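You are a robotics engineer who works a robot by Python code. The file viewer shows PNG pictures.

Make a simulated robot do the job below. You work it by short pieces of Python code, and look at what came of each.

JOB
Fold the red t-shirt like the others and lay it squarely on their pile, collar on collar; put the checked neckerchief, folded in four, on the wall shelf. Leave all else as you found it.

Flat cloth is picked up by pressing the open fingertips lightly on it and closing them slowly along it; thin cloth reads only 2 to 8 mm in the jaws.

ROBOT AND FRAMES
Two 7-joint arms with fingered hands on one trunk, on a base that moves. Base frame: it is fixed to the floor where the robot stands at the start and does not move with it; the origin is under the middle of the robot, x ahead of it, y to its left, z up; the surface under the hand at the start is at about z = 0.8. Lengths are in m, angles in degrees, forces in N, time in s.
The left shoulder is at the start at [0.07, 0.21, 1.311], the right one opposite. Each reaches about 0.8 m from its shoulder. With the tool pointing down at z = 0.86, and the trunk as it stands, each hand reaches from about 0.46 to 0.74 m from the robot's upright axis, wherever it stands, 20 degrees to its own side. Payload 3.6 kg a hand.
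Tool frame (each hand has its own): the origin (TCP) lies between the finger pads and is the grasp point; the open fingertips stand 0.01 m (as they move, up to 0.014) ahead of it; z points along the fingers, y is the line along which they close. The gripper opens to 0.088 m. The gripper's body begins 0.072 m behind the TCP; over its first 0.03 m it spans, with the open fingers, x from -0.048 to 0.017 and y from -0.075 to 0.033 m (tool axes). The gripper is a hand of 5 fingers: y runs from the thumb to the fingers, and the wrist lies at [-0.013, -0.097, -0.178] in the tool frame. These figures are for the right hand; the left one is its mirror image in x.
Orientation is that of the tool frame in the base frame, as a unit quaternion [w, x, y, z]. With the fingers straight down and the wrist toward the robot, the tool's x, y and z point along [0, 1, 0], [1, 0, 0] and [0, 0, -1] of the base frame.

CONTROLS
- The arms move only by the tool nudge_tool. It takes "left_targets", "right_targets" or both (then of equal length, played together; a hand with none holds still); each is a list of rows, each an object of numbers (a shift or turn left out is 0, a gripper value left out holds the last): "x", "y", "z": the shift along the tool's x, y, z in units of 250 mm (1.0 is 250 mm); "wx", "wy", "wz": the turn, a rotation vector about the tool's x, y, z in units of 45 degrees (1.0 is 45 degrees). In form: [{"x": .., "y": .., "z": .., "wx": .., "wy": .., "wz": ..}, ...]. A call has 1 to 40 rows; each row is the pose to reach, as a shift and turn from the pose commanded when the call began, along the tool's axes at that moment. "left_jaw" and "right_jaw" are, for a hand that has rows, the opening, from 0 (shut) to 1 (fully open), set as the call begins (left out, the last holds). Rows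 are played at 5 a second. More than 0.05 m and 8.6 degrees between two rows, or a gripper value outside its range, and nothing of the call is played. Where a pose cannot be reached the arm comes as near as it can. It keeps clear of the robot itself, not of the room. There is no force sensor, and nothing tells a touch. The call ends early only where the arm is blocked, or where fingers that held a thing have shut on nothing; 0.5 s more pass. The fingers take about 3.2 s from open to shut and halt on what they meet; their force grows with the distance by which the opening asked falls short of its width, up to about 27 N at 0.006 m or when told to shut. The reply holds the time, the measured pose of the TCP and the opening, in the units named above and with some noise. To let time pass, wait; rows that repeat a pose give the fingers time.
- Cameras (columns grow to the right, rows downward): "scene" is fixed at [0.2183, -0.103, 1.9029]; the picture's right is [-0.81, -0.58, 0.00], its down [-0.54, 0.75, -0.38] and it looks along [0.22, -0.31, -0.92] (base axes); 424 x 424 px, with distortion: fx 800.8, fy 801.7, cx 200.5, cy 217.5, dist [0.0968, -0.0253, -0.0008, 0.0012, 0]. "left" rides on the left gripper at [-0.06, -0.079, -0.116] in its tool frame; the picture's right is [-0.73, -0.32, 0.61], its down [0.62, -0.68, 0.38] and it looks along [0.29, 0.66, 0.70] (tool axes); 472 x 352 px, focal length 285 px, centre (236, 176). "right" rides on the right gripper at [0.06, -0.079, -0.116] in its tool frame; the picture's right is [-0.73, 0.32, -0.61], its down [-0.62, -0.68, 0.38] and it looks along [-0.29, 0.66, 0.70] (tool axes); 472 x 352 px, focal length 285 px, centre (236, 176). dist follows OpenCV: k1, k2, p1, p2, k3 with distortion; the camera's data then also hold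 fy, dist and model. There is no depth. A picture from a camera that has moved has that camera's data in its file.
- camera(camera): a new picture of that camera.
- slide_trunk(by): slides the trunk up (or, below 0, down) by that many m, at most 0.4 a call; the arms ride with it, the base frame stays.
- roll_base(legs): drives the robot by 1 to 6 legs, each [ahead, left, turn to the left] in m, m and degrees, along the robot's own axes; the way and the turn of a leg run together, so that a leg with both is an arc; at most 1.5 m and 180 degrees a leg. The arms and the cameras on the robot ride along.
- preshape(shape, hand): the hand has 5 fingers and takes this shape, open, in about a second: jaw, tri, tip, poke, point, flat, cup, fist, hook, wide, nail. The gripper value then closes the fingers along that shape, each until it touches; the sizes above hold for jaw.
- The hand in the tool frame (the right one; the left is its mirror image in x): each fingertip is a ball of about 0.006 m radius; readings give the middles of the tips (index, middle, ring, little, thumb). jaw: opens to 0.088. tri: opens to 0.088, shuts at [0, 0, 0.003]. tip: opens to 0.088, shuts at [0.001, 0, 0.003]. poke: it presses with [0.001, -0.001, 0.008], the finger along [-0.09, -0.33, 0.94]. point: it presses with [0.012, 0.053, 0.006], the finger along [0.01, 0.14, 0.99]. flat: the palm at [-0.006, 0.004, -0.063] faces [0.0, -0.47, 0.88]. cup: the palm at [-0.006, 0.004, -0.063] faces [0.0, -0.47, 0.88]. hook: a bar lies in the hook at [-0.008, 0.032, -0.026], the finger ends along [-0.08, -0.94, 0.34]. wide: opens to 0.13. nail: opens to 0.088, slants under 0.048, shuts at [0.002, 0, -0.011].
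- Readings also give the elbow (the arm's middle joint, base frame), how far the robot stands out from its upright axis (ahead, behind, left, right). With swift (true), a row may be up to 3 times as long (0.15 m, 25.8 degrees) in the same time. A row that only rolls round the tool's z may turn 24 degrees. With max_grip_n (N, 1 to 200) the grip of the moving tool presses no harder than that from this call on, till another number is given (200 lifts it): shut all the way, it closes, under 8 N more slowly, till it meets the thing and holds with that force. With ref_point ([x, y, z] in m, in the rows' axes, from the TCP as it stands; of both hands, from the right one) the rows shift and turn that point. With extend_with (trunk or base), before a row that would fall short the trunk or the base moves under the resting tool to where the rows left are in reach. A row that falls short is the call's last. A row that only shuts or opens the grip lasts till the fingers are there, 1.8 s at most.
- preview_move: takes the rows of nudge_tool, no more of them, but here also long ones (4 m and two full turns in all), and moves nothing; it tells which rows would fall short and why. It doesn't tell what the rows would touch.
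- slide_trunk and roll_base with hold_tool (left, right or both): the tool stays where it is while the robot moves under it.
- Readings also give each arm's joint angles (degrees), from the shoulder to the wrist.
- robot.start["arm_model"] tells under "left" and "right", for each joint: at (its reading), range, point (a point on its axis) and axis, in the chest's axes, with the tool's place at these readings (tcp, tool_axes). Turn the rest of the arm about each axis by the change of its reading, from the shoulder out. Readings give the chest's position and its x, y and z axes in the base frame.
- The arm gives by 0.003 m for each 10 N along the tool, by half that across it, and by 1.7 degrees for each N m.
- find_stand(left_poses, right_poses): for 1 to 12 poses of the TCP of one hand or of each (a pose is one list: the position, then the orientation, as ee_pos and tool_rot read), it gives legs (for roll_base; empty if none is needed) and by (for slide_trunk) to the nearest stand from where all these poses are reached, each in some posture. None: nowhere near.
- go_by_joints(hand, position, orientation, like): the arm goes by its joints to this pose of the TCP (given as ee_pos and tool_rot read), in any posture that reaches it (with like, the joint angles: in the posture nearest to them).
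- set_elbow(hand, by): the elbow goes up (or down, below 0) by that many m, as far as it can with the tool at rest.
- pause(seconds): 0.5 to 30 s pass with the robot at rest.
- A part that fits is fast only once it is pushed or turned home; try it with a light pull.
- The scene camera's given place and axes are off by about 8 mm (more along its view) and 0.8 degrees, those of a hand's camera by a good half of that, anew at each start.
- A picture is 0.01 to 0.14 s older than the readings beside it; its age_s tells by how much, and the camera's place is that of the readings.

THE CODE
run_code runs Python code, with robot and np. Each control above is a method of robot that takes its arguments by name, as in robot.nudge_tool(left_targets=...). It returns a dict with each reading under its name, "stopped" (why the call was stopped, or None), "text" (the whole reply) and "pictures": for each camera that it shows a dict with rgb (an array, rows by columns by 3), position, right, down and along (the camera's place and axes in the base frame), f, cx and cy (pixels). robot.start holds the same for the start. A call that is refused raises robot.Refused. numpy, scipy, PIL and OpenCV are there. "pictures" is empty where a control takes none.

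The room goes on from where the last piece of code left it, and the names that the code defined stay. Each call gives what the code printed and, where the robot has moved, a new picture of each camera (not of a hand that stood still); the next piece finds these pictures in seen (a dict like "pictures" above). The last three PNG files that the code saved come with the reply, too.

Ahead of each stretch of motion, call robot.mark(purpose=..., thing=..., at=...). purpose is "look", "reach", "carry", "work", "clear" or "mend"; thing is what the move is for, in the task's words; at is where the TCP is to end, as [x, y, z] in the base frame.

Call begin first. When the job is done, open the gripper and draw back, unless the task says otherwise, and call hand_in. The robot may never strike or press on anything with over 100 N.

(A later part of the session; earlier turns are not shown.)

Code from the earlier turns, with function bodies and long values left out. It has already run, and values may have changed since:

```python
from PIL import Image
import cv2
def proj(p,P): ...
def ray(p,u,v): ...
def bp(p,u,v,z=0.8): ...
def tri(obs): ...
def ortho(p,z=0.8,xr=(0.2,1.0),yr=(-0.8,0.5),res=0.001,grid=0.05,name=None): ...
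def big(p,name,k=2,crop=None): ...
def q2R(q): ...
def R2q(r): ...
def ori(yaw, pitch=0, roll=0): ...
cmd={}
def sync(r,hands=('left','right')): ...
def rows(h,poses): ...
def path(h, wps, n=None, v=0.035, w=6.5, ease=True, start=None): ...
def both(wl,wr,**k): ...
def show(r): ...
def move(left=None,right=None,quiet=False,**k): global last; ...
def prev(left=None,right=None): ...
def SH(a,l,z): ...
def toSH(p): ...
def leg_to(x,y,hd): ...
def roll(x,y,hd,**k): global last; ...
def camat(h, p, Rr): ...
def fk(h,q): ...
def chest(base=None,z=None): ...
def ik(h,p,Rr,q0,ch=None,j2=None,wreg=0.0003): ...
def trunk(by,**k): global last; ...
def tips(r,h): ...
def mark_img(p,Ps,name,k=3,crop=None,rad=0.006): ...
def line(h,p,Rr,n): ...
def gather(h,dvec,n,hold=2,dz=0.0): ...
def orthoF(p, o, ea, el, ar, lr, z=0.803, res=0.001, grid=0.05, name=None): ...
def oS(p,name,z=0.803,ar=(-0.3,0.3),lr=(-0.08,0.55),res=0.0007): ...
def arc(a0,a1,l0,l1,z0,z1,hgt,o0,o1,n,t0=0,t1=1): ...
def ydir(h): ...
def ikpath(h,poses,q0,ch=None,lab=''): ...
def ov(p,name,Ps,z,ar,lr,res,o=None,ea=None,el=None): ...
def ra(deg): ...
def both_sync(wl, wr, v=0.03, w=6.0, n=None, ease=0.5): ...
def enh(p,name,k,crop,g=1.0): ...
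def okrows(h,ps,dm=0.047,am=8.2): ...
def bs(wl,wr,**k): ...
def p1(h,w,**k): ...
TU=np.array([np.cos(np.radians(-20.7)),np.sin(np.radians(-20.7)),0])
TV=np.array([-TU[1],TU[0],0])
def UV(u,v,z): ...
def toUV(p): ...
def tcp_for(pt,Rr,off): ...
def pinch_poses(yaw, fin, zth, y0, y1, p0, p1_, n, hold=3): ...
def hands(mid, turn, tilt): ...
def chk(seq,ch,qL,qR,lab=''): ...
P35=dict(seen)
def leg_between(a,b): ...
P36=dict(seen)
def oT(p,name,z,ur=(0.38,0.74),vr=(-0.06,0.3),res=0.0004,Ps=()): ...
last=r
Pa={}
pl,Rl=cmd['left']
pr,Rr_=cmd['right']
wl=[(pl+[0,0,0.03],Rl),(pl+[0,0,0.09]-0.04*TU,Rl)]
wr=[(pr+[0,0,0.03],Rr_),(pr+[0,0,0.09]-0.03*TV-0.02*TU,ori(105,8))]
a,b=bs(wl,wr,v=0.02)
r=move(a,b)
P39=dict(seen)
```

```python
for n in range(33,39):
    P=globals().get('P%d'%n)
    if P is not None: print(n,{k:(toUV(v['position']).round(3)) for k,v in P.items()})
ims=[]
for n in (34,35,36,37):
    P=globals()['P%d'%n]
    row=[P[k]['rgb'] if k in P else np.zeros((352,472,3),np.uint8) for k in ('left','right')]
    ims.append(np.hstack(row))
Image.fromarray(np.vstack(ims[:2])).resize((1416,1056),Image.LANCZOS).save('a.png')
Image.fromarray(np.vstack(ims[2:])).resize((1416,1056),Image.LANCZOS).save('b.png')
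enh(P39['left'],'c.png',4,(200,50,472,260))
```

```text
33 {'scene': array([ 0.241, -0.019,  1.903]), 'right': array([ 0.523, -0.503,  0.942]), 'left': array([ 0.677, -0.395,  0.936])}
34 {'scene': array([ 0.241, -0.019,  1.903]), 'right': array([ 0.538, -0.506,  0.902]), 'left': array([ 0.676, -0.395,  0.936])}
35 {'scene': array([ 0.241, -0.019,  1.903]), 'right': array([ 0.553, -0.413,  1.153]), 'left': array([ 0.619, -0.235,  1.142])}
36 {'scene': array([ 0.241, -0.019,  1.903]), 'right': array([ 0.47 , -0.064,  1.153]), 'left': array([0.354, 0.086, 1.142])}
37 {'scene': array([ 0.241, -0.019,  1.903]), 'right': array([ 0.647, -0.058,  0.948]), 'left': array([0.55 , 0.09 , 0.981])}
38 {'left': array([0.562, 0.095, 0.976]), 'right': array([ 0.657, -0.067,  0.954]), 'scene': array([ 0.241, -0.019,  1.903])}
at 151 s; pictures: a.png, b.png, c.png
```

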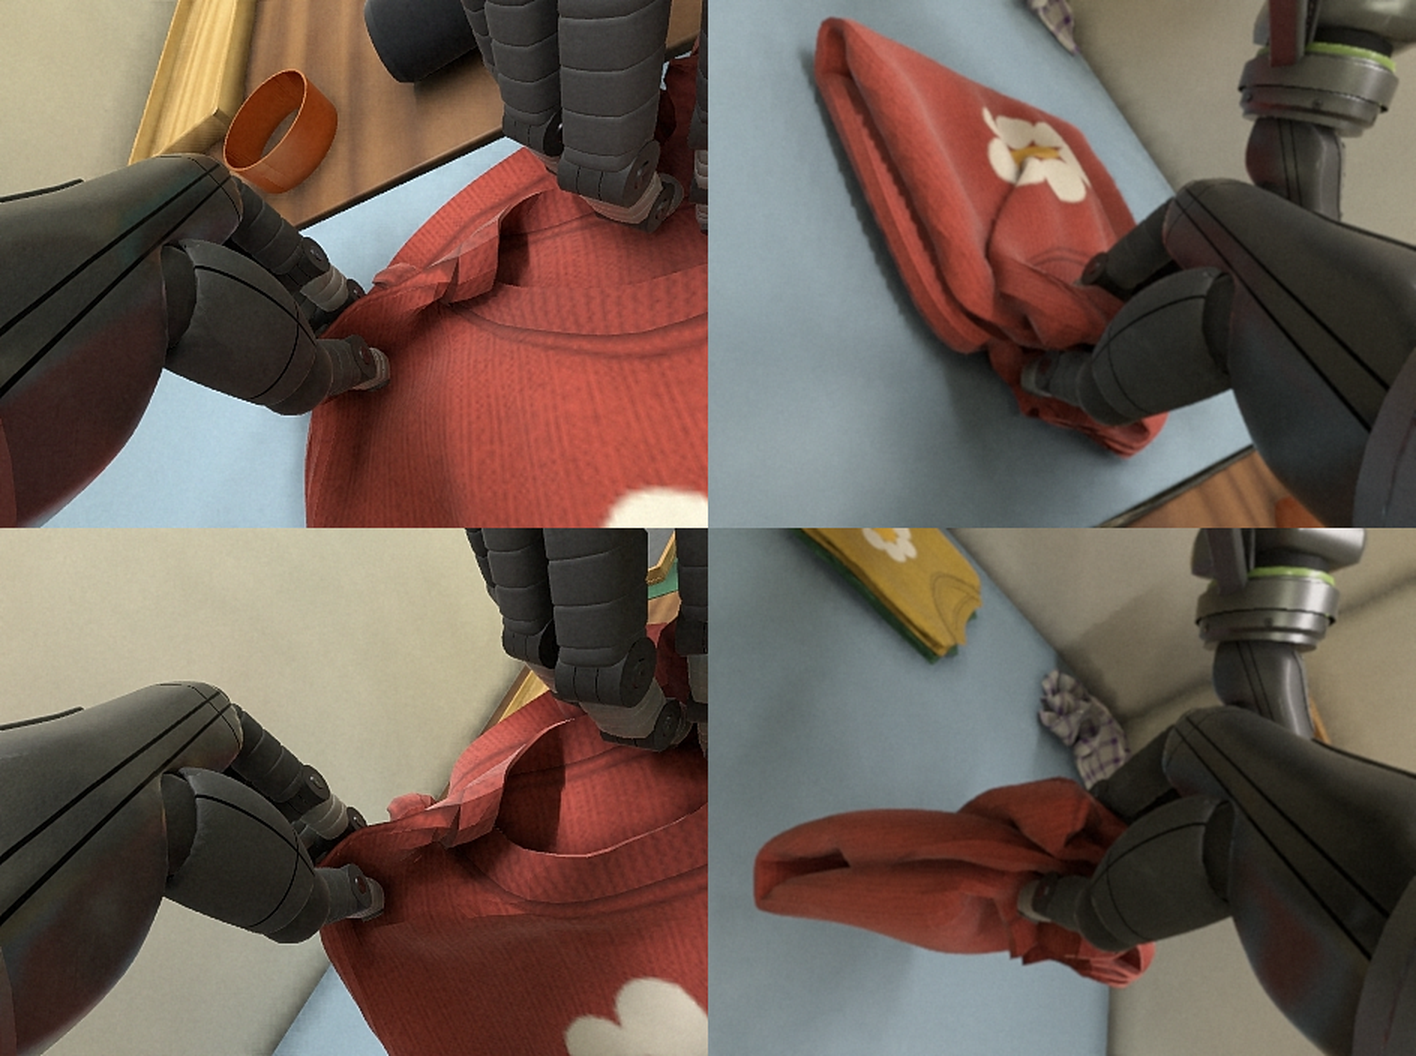

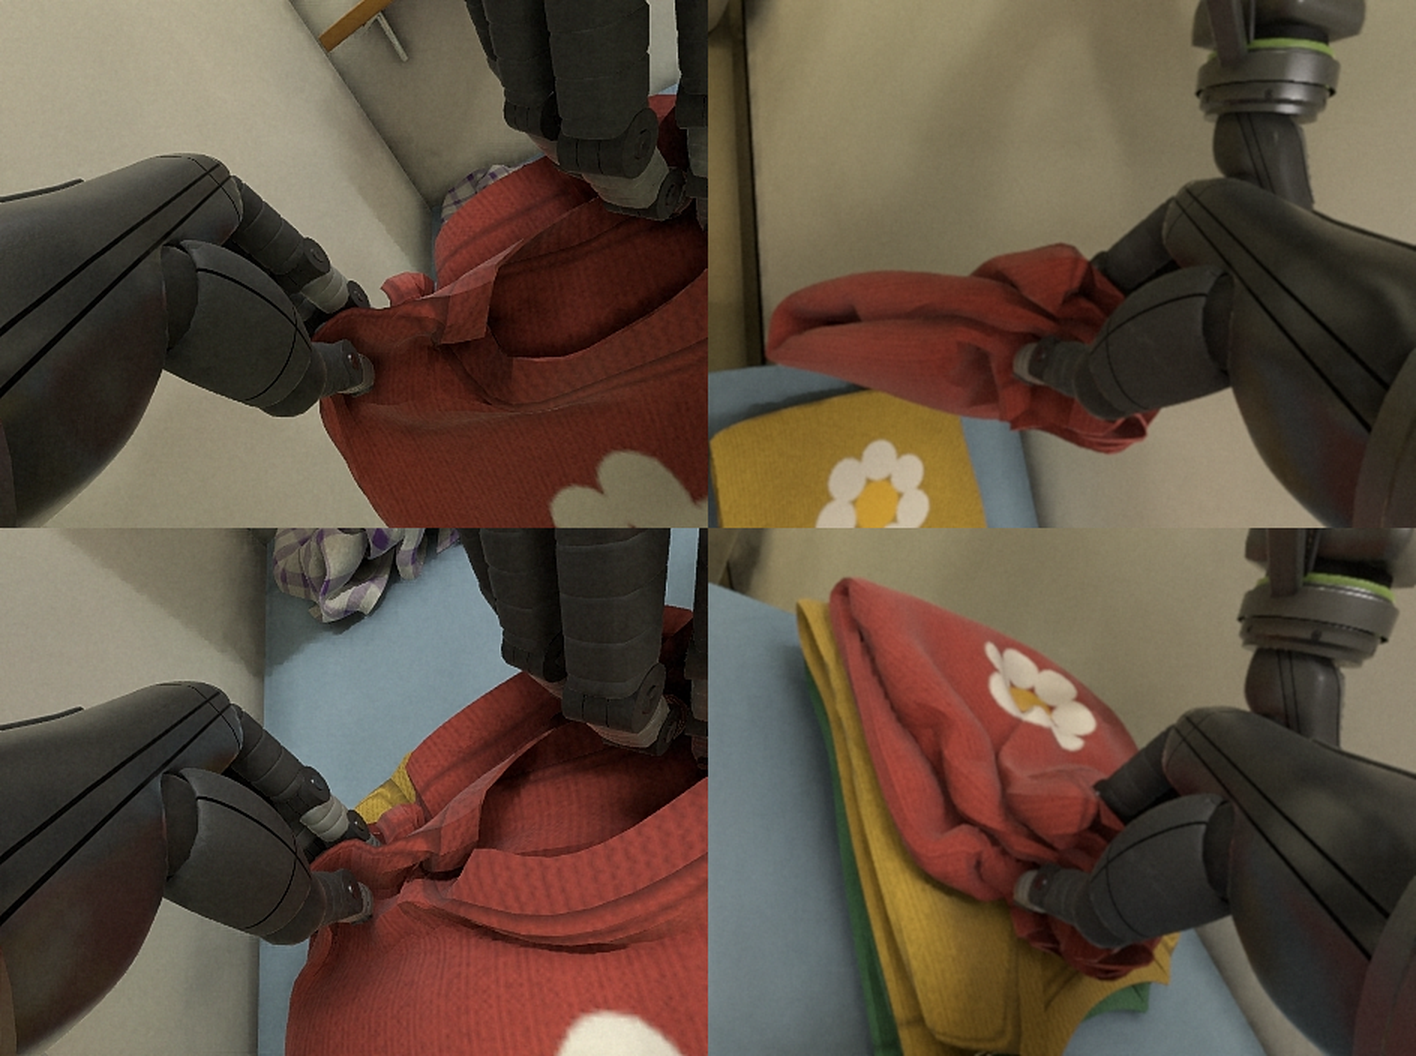

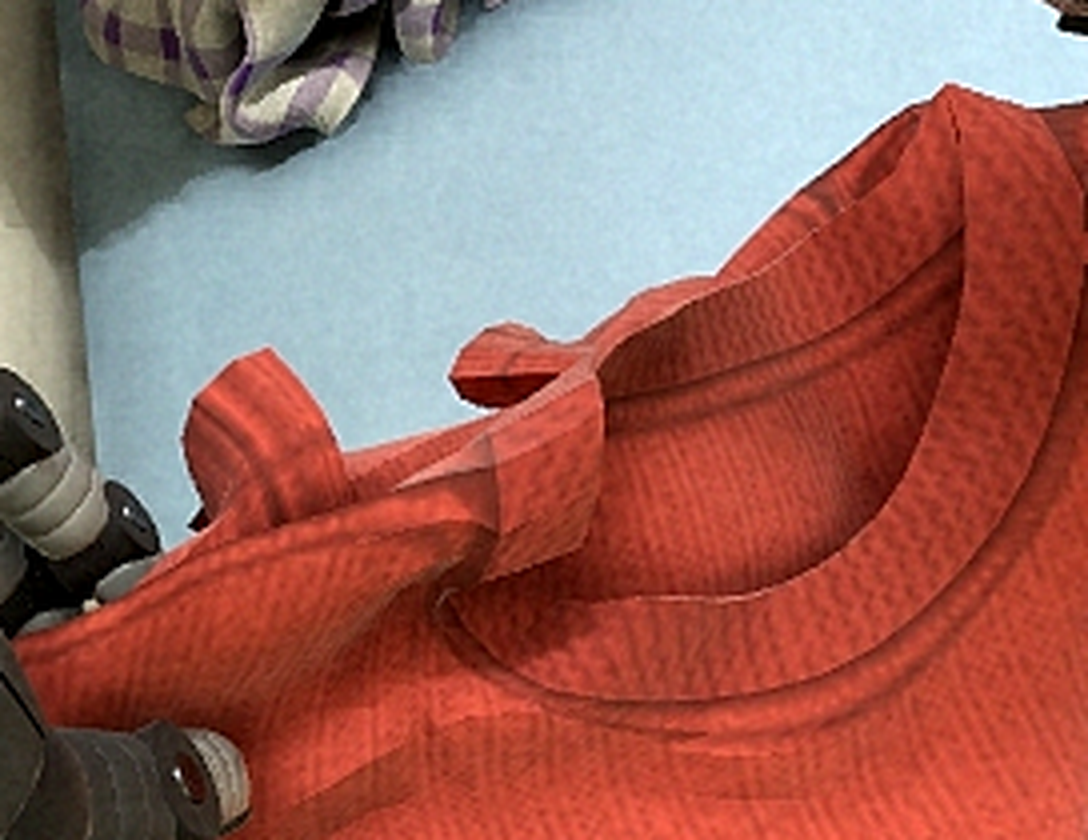

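```python
S_,R_,L_=P39['scene'],P39['right'],P39['left']
for nm,o in dict(yFR=[(R_,79.5,123),(S_,85.5,420)],yBR=[(R_,146,341.5),(S_,20,297)],rFR=[(R_,112,135),(S_,63.5,407)]).items():
    X,e=tri(o); print(nm,toUV(X).round(4),np.round(e,4))
# same corners between two right-camera places
for nm,o in dict(yFR=[(R_,79.5,123),(Pa['right'],98,31)],yBR=[(R_,146,341.5),(Pa['right'],152,307)],ycol=[(R_,205,335),(Pa['right'],236,316)],gBR=[(R_,139,343),(Pa['right'],136,319)]).items():
    X,e=tri(o); print(nm,toUV(X).round(4),np.round(e,4))
X,e=tri([(R_,146,341.5),(Pa['right'],152,307),(S_,20,297)]); print(toUV(X),e)
oT(P36['right'],'a.png',0.84,(0.40,0.72),(-0.04,0.28))
oT(P35['right'],'b.png',0.84,(0.40,0.72),(-0.04,0.28))
```

```text
yFR [0.4551 0.022  0.8283] [0.0026 0.0026]
yBR [0.6479 0.0107 0.8258] [0.0011 0.0011]
rFR [0.4811 0.0359 0.8472] [0.002 0.002]
yFR [0.4591 0.022  0.8325] [0.0002 0.0002]
yBR [0.6475 0.0115 0.8232] [0.0003 0.0003]
ycol [0.6681 0.054  0.8308] [0.0006 0.0006]
gBR [0.6488 0.0168 0.798 ] [0.0006 0.0006]
[0.64785604 0.01062083 0.82556555] [0.0009646400163674265, 0.00023155549367196416, 0.0011661750166767034]
at 151 s; pictures: a.png, b.png
```

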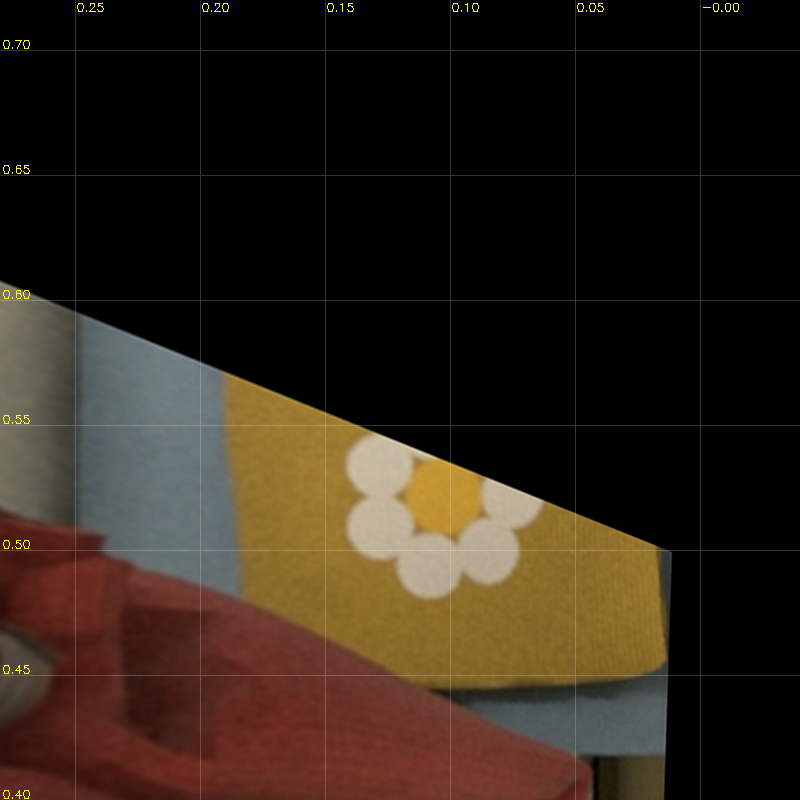

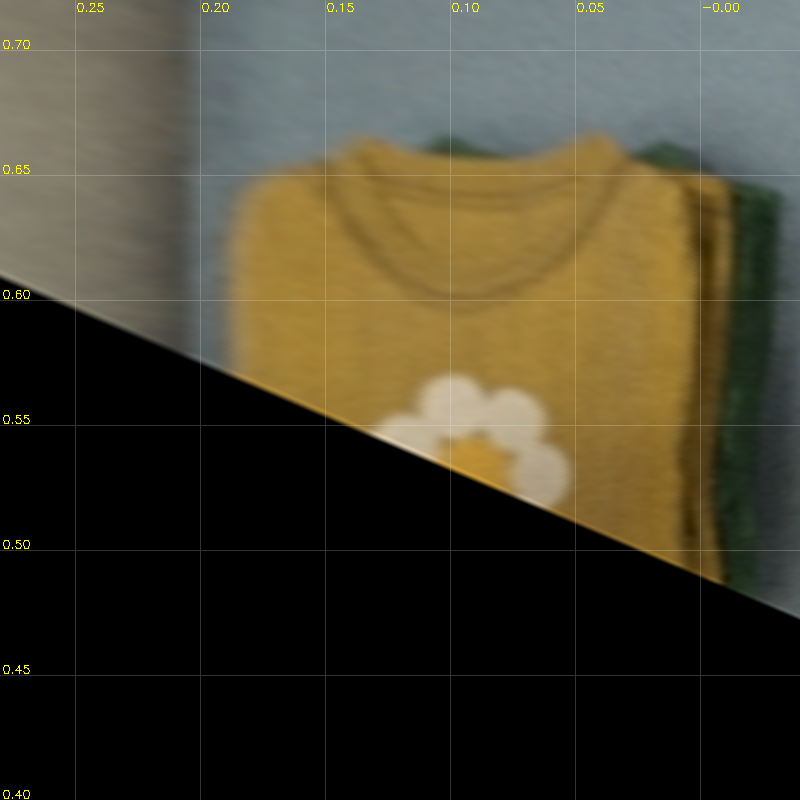

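```python
def at_thumb(pos,Rr,yt,zt=0.002): return np.asarray(pos)-Rr.apply([0,yt,zt])
Rp=ori(75,50)
pre=at_thumb(UV(0.557,0.018,0.846),Rp,-0.0235)
print(toUV(pre))
wr=[(UV(0.58,-0.005,0.925),ori(90,28)),(pre,Rp)]
b=p1('right',wr)
print(len(b),prev(None,b))
ikpath('right',b,np.array(last['right_joint angles']))
for p,o in b: print(toUV(p+o.apply([0,-0.028,0])).round(3),toUV(p+o.apply([0,0.028,0])).round(3),toUV(p+o.apply([-0.013,-0.097,-0.178])).round(3))
```

```text
[0.55565189 0.03150631 0.86528762]
10 every row is in reach
right fingertips at the last pose, as now bent (base frame): [[0.532, -0.144, 0.885], [0.545, -0.149, 0.886], [0.558, -0.154, 0.888], [0.569, -0.165, 0.896], [0.526, -0.184, 0.841]]
 right [ 59.  39. -63.  87.  98. -57. -45.] 0.0 elbow(chest) [ 0.29 -0.38 -0.12] u 0.64 v -0.38 z 1.09
 right [ 56.  42. -62.  91.  98. -52. -43.] 0.0 elbow(chest) [ 0.28 -0.39 -0.12] u 0.64 v -0.39 z 1.08
 right [ 52.  44. -61.  95.  98. -46. -42.] 0.0 elbow(chest) [ 0.26 -0.4  -0.13] u 0.64 v -0.41 z 1.07
 right [ 48.  46. -59.  99.  97. -39. -42.] 0.0 elbow(chest) [ 0.25 -0.41 -0.14] u 0.63 v -0.43 z 1.06
 right [ 42.  48. -58. 101.  98. -31. -43.] 0.0 elbow(chest) [ 0.23 -0.42 -0.15] u 0.63 v -0.45 z 1.05
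 right [ 36.  47. -55. 102. 100. -24. -47.] 0.0 elbow(chest) [ 0.21 -0.42 -0.17] u 0.61 v -0.46 z 1.04
 right [ 30.  44. -52. 101. 102. -18. -55.] 0.0 elbow(chest) [ 0.2  -0.41 -0.19] u 0.60 v -0.46 z 1.01
 right [ 23.  39. -46.  99. 106. -16. -64.] 0.0 elbow(chest) [ 0.18 -0.39 -0.22] u 0.57 v -0.46 z 0.98
 right [ 17.  33. -39.  96. 110. -17. -75.] 0.0 elbow(chest) [ 0.17 -0.36 -0.25] u 0.54 v -0.45 z 0.96
 right [ 12.  26. -33.  93. 113. -20. -85.] 0.0 elbow(chest) [ 0.15 -0.33 -0.27] u 0.51 v -0.44 z 0.94
[ 0.618 -0.012  0.941] [0.588 0.034 0.951] [ 0.684 -0.09   1.102]
[ 0.611 -0.018  0.936] [0.583 0.028 0.95 ] [ 0.679 -0.107  1.092]
[ 0.603 -0.023  0.93 ] [0.578 0.024 0.948] [ 0.671 -0.125  1.077]
[ 0.595 -0.027  0.921] [0.574 0.02  0.943] [ 0.661 -0.144  1.057]
[ 0.588 -0.028  0.911] [0.571 0.018 0.937] [ 0.651 -0.161  1.034]
[ 0.581 -0.025  0.897] [0.568 0.02  0.929] [ 0.638 -0.171  1.006]
[ 0.574 -0.017  0.883] [0.564 0.026 0.918] [ 0.624 -0.175  0.978]
[ 0.567 -0.006  0.868] [0.56  0.034 0.907] [ 0.611 -0.174  0.951]
[0.562 0.004 0.856] [0.557 0.042 0.896] [ 0.599 -0.17   0.927]
[0.557 0.014 0.844] [0.554 0.049 0.887] [ 0.588 -0.165  0.905]
at 152 s; pictures: scene
```

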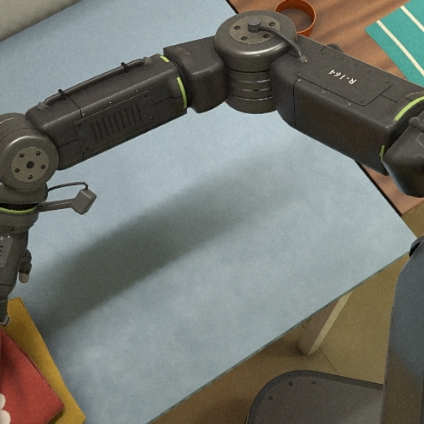

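```python
print([ (k,v['range']) for k,v in robot.start['arm_model']['right'].items() if isinstance(v,dict) and 'range' in v] if isinstance(robot.start['arm_model']['right'],dict) else None)
robot.mark(purpose='mend',thing='red t-shirt',at=[float(x) for x in pre])
r=move(None,b,right_jaw=0.4)
print([toUV(t).round(3) for t in tips(r,'right')], r['left_fingertips'], r['right joints allow a turn about the tool\'s z of'])
```

```text
[]
t 154.3 stopped None
left [ 0.601  -0.038   0.9479] err mm [-0.3  0.8 -0.1] ang 0.4 grip 0.011 J [73.8, 24.1, -78.0, 74.2, 59.6, -57.5, 25.0] elb [0.227, 0.069, 1.132]
right [ 0.5301 -0.167   0.8661] err mm [-0.8 -0.1  0.8] ang 0.3 grip 0.0338 J [12.3, 26.1, -33.6, 92.9, 112.9, -19.3, -85.0] elb [0.314, -0.596, 0.937]
[array([0.548, 0.048, 0.883]), array([0.563, 0.049, 0.883]), array([0.576, 0.049, 0.884]), array([0.589, 0.042, 0.892]), array([0.556, 0.019, 0.847])] [[-0.0057, 0.0124, 0.0031], [0.0085, 0.0104, 0.0041], [0.0243, 0.0062, 0.0002], [0.0362, 0.0068, -0.0103], [0.0002, -0.0131, 0.0029]] [120.0, -290.0]
at 154 s; pictures: scene, right
```

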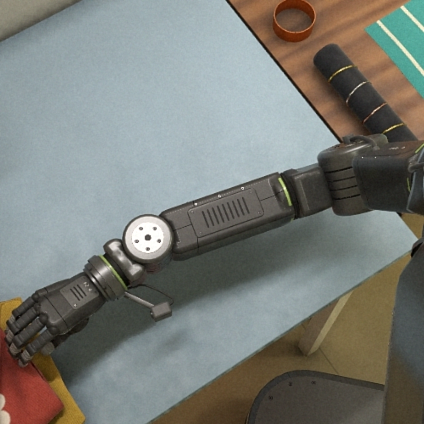

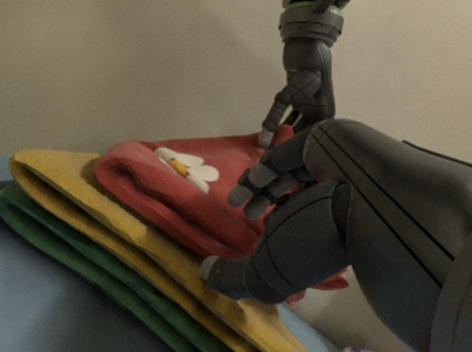

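```python
P40=dict(seen); P40['left']=robot.camera(camera='left')['pictures']['left']
def mk(p,name,k,crop,pts,col=(0,255,0)):
    enh(p,name,k,crop); im=np.array(Image.open(name))
    for i,X in enumerate(pts):
        q=proj(p,X)
        if np.isnan(q).any(): continue
        c=(int((q[0]+0.5-crop[0])*k),int((q[1]+0.5-crop[1])*k)); cv2.circle(im,c,4,col,1); cv2.putText(im,str(i),(c[0]+5,c[1]-3),0,0.45,col,1)
    Image.fromarray(im).save(name)
pts=[UV(0.557,0.038,z) for z in (0.83,0.835,0.84,0.845,0.85,0.855,0.86,0.865)]+[UV(0.52,0.035,z) for z in (0.83,0.84,0.85,0.86)]+list(tips(last,'right'))
mk(P40['right'],'a.png',5,(80,120,300,320),pts)
big(P40['left'],'b.png',2)
oT(P40['scene'],'c.png',0.85,(0.40,0.72),(-0.04,0.28))
```

```text
at 155 s; pictures: a.png, b.png, c.png
```

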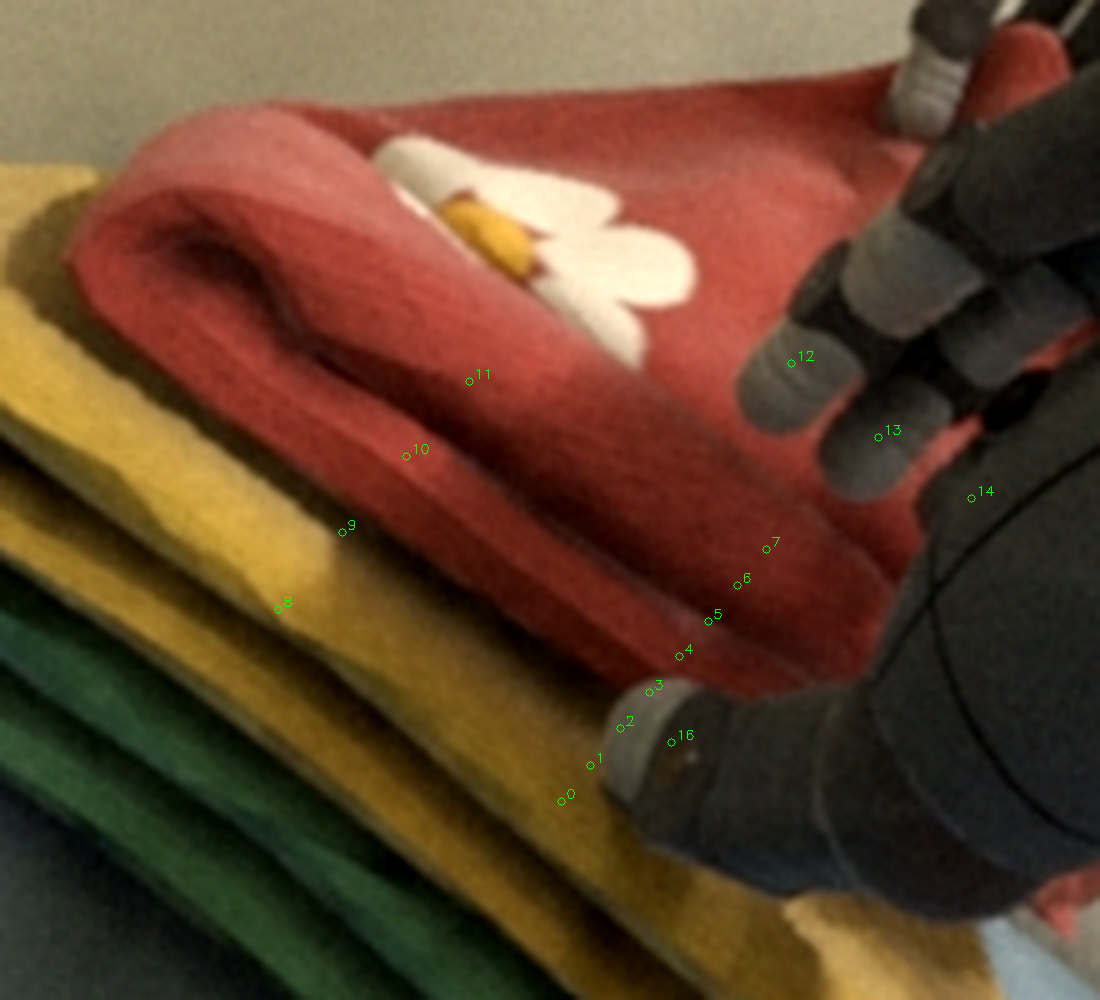

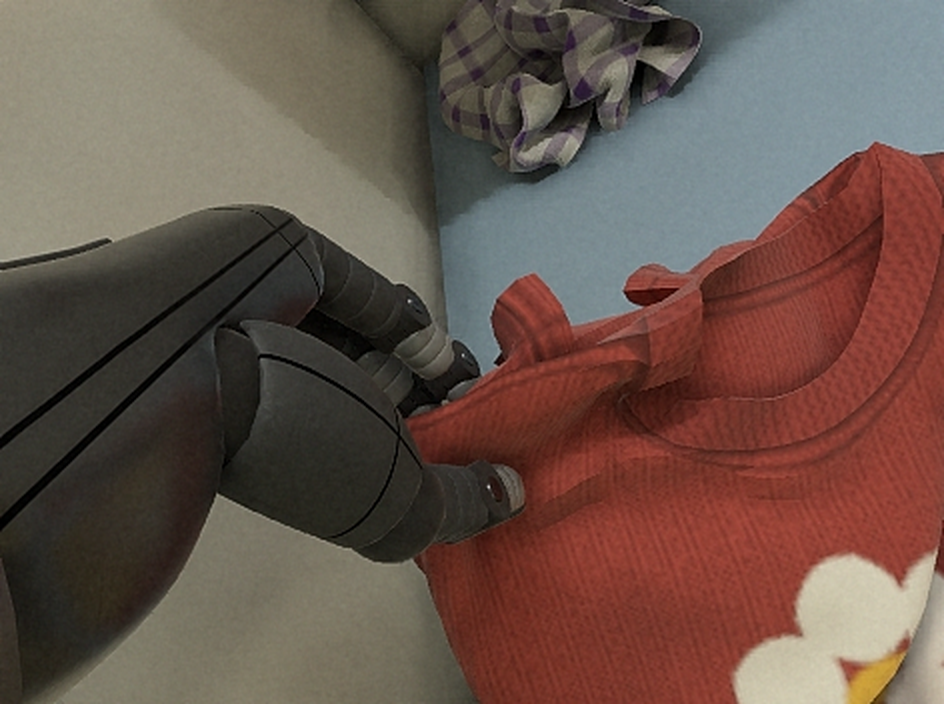

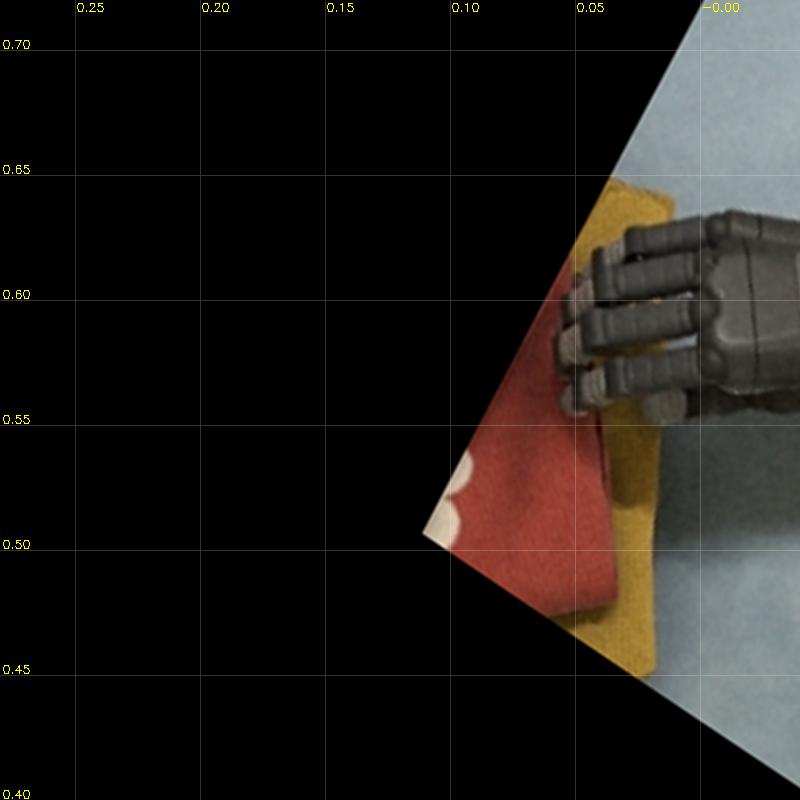

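```python
tgt=at_thumb(UV(0.556,0.049,0.8452),Rp,-0.0235)
robot.mark(purpose='mend',thing='red t-shirt',at=[float(x) for x in tgt])
r=move(None,p1('right',[(tgt,Rp)],n=4))
print([toUV(t).round(3) for t in tips(r,'right')])
p=robot.camera(camera='right')['pictures']['right']; mk(p,'a.png',5,(60,100,300,320),list(tips(last,'right')))
```

```text
t 155.8 stopped None
left [ 0.601  -0.0381  0.9481] err mm [-0.3  0.7  0.1] ang 0.4 grip 0.011 J [73.8, 24.2, -78.0, 74.3, 59.6, -57.6, 25.0] elb [0.227, 0.069, 1.132]
right [ 0.5398 -0.1377  0.8653] err mm [-1.1 -0.1  0.8] ang 0.2 grip 0.0356 J [16.6, 22.2, -35.6, 87.7, 111.1, -19.0, -84.2] elb [0.325, -0.568, 0.936]
[array([0.547, 0.079, 0.882]), array([0.561, 0.08 , 0.882]), array([0.575, 0.08 , 0.883]), array([0.588, 0.073, 0.892]), array([0.555, 0.048, 0.845])]
at 156 s; pictures: scene, right, a.png
```

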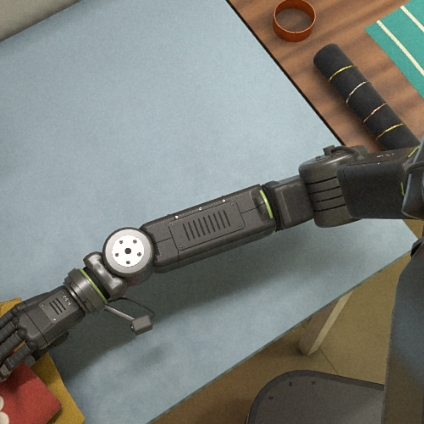

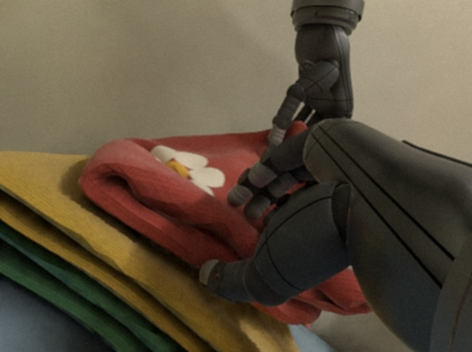

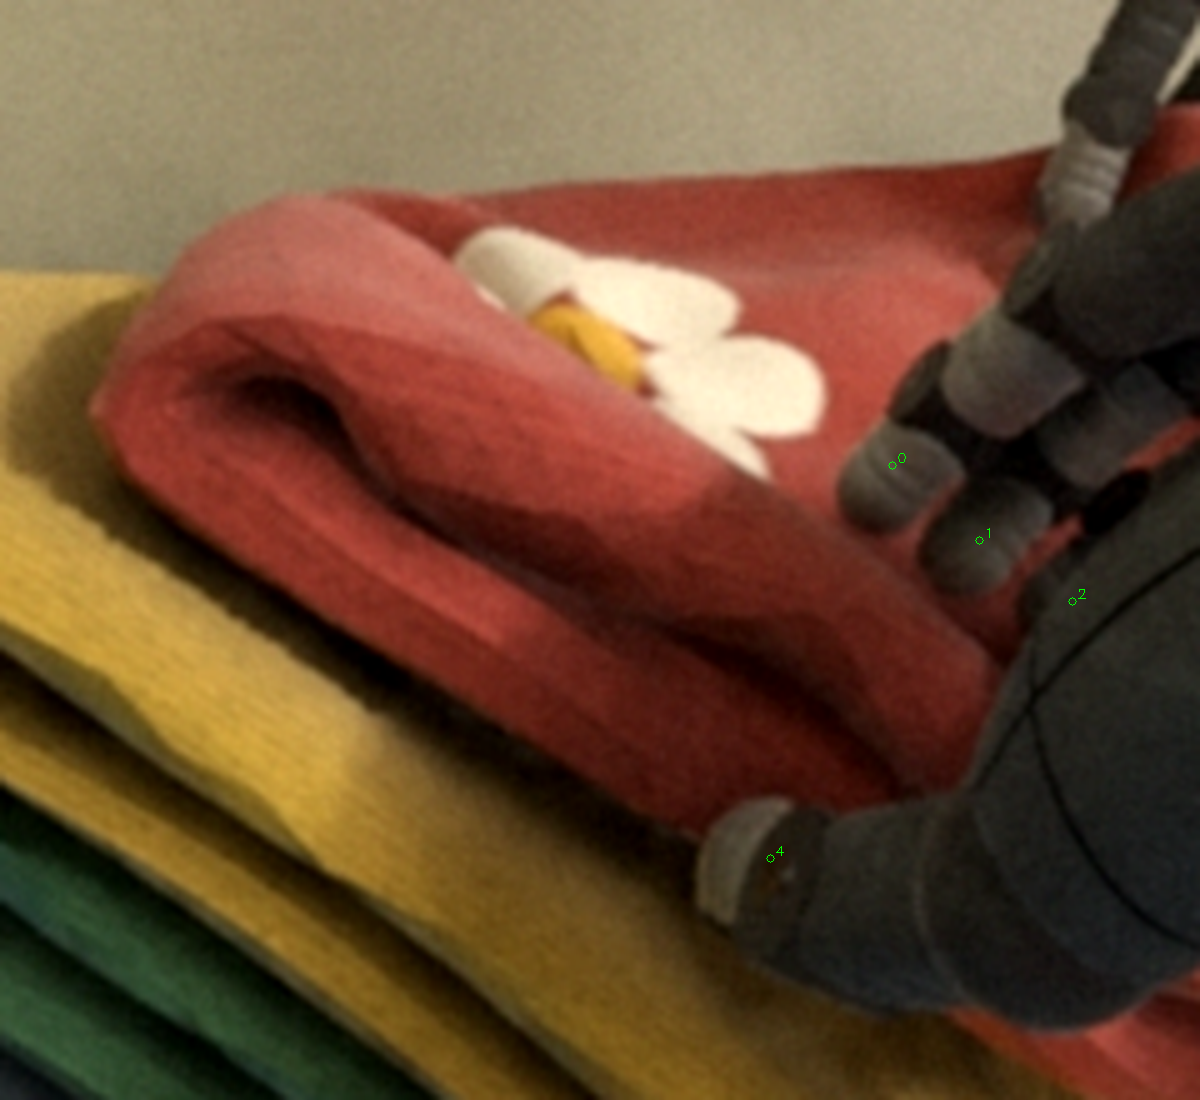

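```python
p0_,R0_=cmd['right']
fin=(p0_+R0_.apply([0,0.0245,0.0035]))[:2]
ps=pinch_poses(75,fin,0.8455,(0.0245,-0.0235),(0.008,-0.008),50,42,7,hold=3)[1:]
ps=[(p-TV*0.005*min(1,(i+1)/7),o) for i,(p,o) in enumerate(ps)]
print([toUV(p).round(3) for p,o in ps])
robot.mark(purpose='mend',thing='red t-shirt',at=[float(x) for x in ps[-1][0]])
r=move(None,ps,right_jaw=0.0)
print([toUV(t).round(3) for t in tips(r,'right')],r['right_fingertips'])
p=robot.camera(camera='right')['pictures']['right']; mk(p,'a.png',4,(40,80,340,330),[])
```

```text
[array([0.555, 0.063, 0.863]), array([0.554, 0.064, 0.861]), array([0.554, 0.064, 0.859]), array([0.554, 0.065, 0.858]), array([0.554, 0.066, 0.856]), array([0.554, 0.067, 0.854]), array([0.554, 0.068, 0.853]), array([0.554, 0.068, 0.853]), array([0.554, 0.068, 0.853]), array([0.554, 0.068, 0.853])]
t 158.0 stopped None
left [ 0.6008 -0.0384  0.9481] err mm [-0.5  0.4  0.1] ang 0.4 grip 0.011 J [73.8, 24.1, -77.9, 74.2, 59.7, -57.6, 25.0] elb [0.228, 0.069, 1.132]
right [ 0.5428 -0.1326  0.8561] err mm [ 1.  -0.1  3.4] ang 0.4 grip 0.0 J [32.4, 32.3, -60.0, 88.6, 100.7, -4.5, -57.4] elb [0.391, -0.585, 0.985]
[array([0.549, 0.075, 0.857]), array([0.562, 0.076, 0.856]), array([0.578, 0.072, 0.857]), array([0.591, 0.065, 0.864]), array([0.555, 0.063, 0.848])] [[0.005, 0.0064, 0.0041], [-0.0084, 0.005, 0.0048], [-0.0233, 0.0016, 0.0007], [-0.0357, 0.0003, -0.0104], [-0.0001, -0.0093, 0.0027]]
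at 158 s; pictures: scene, right, a.png
```

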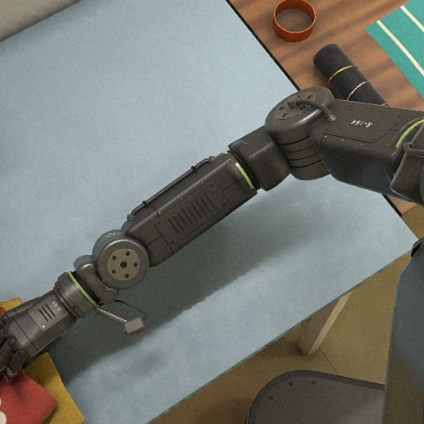

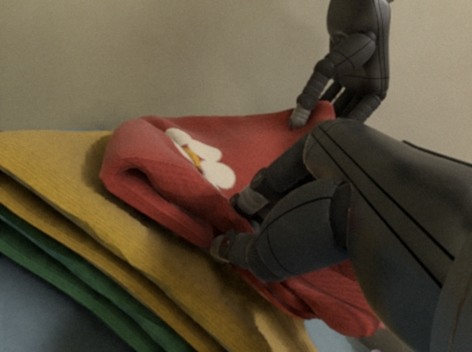

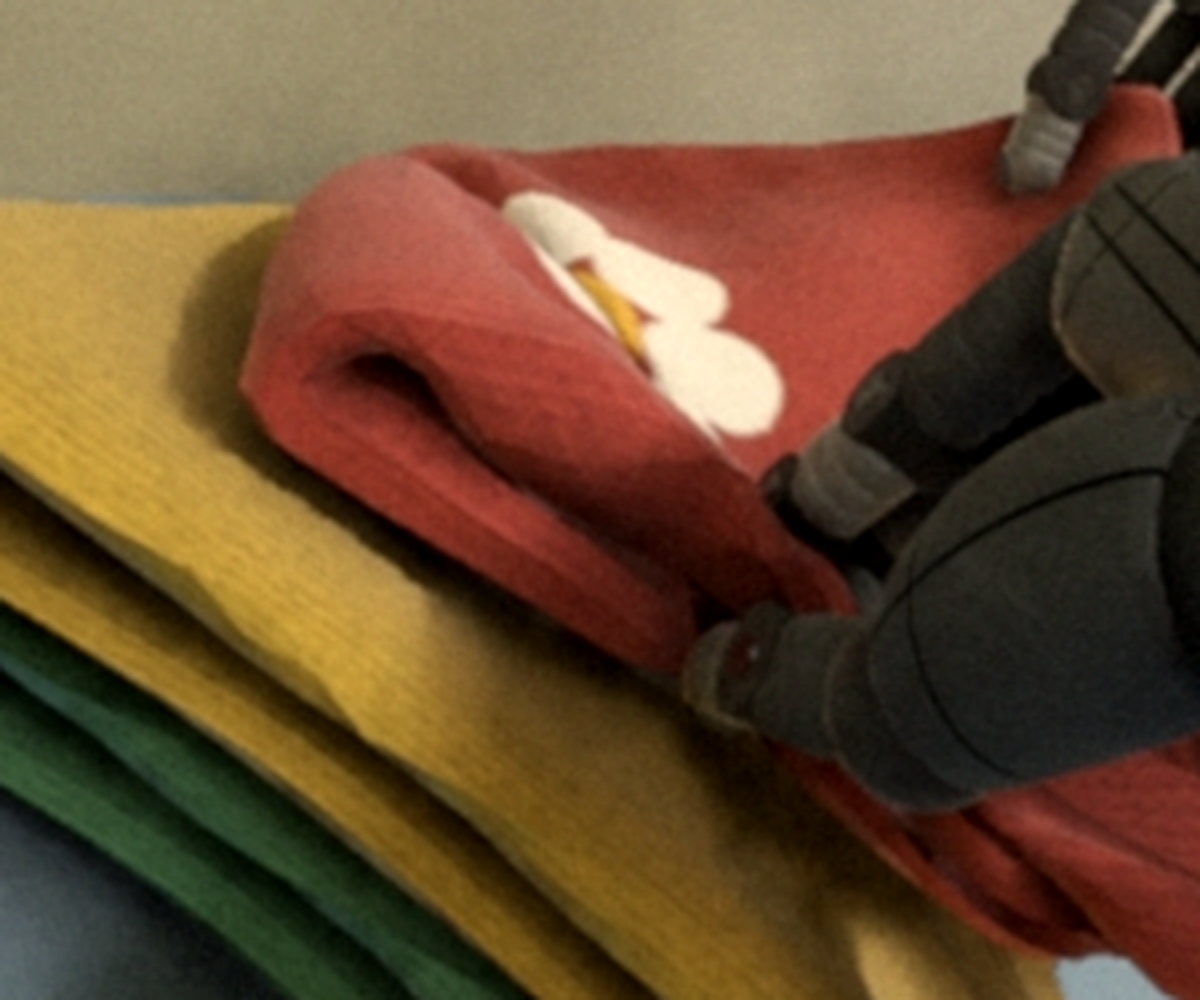

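```python
p0_,R0_=cmd['right']
w=[(p0_+[0,0,0.018],R0_),(UV(0.55,0.045,0.885),ori(72,48))]
robot.mark(purpose='mend',thing='red t-shirt',at=[float(x) for x in w[-1][0]])
r=move(None,p1('right',w,v=0.012))
P41={c:robot.camera(camera=c)['pictures'][c] for c in ('left','right','scene')}
mk(P41['right'],'a.png',3.5,(40,80,400,352),[]); big(P41['left'],'b.png',2); oT(P41['scene'],'c.png',0.85,(0.40,0.72),(-0.04,0.28))
```

```text
t 159.9 stopped None
left [ 0.6013 -0.0379  0.9481] err mm [0.  0.9 0.1] ang 0.4 grip 0.011 J [73.9, 24.2, -77.9, 74.4, 59.7, -57.7, 25.1] elb [0.227, 0.07, 1.132]
right [ 0.5305 -0.1519  0.8846] err mm [ 0.1  0.4 -0.4] ang 0.2 grip 0.0 J [38.8, 40.9, -73.5, 97.9, 97.5, 12.0, -46.3] elb [0.411, -0.616, 1.017]
at 160 s; pictures: scene, right, a.png, b.png, c.png
```

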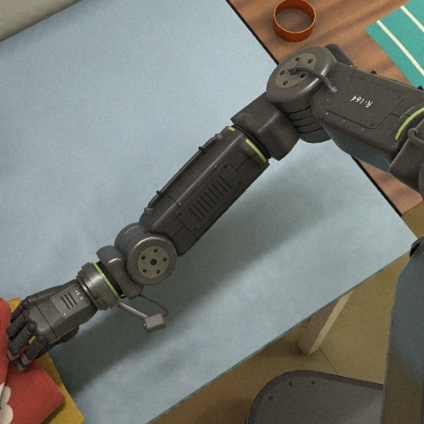

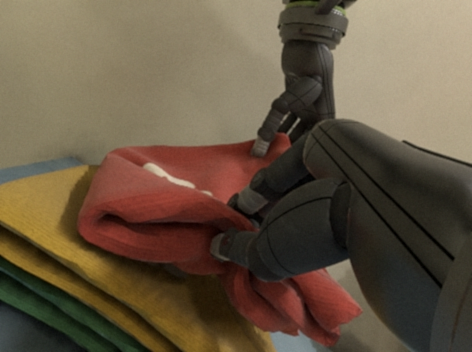

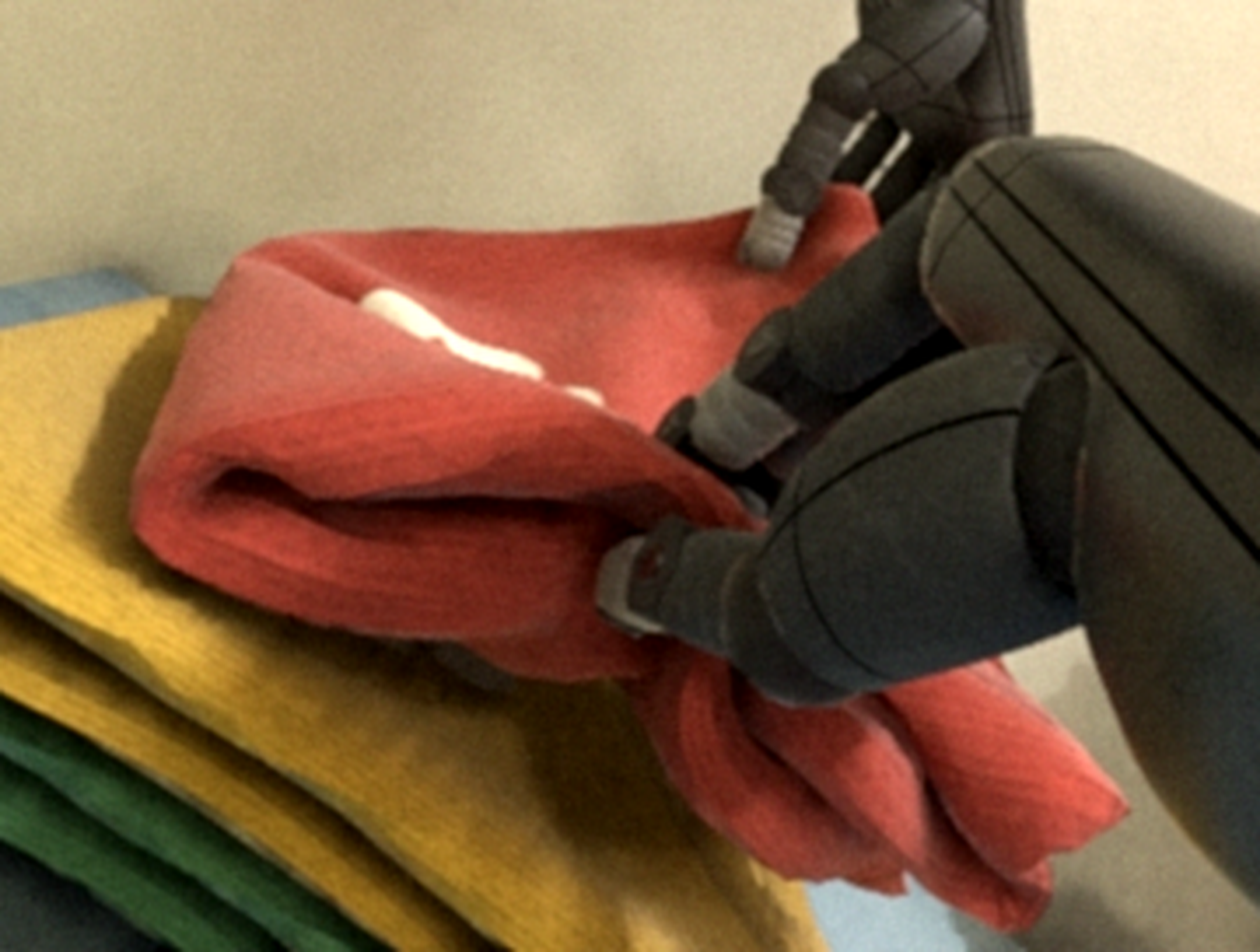

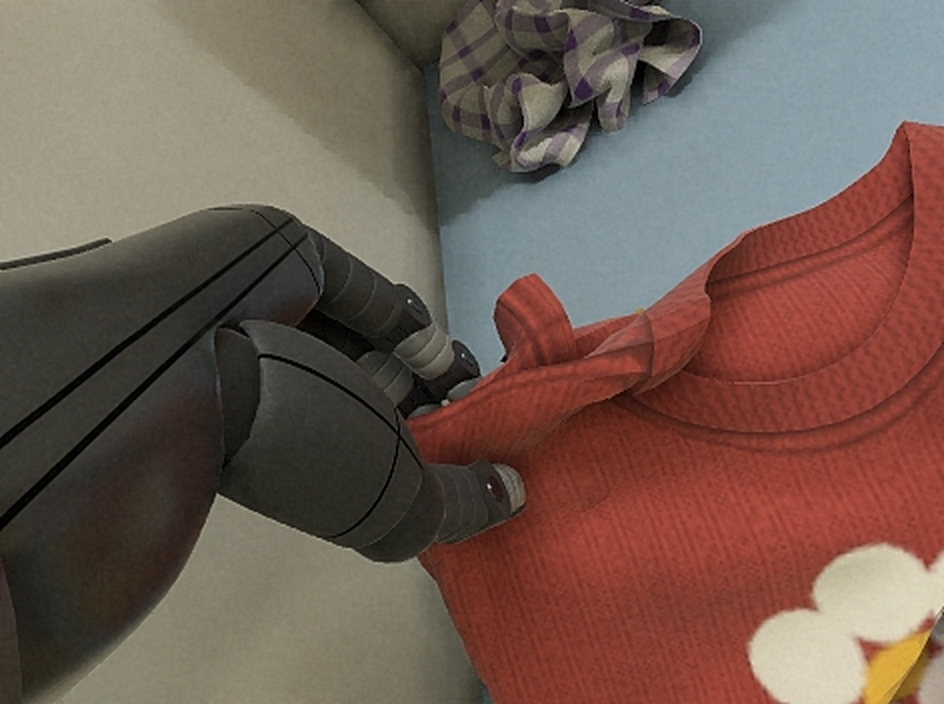

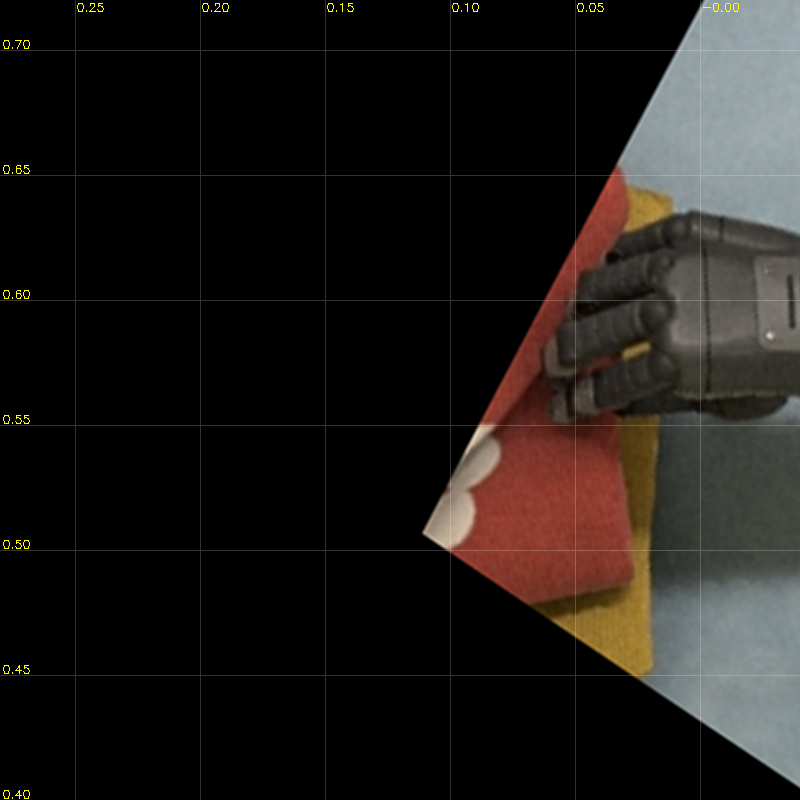

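```python
Rl=cmd['left'][1]
wl=[(UV(0.592,0.182,0.92),Rl)]
wr=[(UV(0.528,0.026,0.897),ori(68,50)),(UV(0.521,0.02,0.89),ori(66,50))]
a=p1('left',wl,n=7); b=p1('right',wr,n=7)
robot.mark(purpose='mend',thing='red t-shirt',at=[float(x) for x in wr[-1][0]])
r=move(a,b)
P42={c:robot.camera(camera=c)['pictures'][c] for c in ('left','right','scene')}
mk(P42['right'],'a.png',3.2,(20,80,400,352),[]); big(P42['left'],'b.png',2); oT(P42['scene'],'c.png',0.85,(0.40,0.72),(-0.04,0.28))
```

```text
t 162.3 stopped None
left [ 0.618 -0.039  0.92 ] err mm [-0.1  0.   0. ] ang 0.4 grip 0.011 J [71.9, 20.0, -78.2, 66.3, 59.5, -54.0, 21.6] elb [0.239, 0.051, 1.12]
right [ 0.4941 -0.1656  0.8897] err mm [-0.3 -0.1 -0.3] ang 0.2 grip 0.0 J [36.7, 43.6, -78.6, 108.0, 115.3, 25.9, -66.4] elb [0.403, -0.632, 1.017]
at 162 s; pictures: scene, right, left, a.png, b.png, c.png
```

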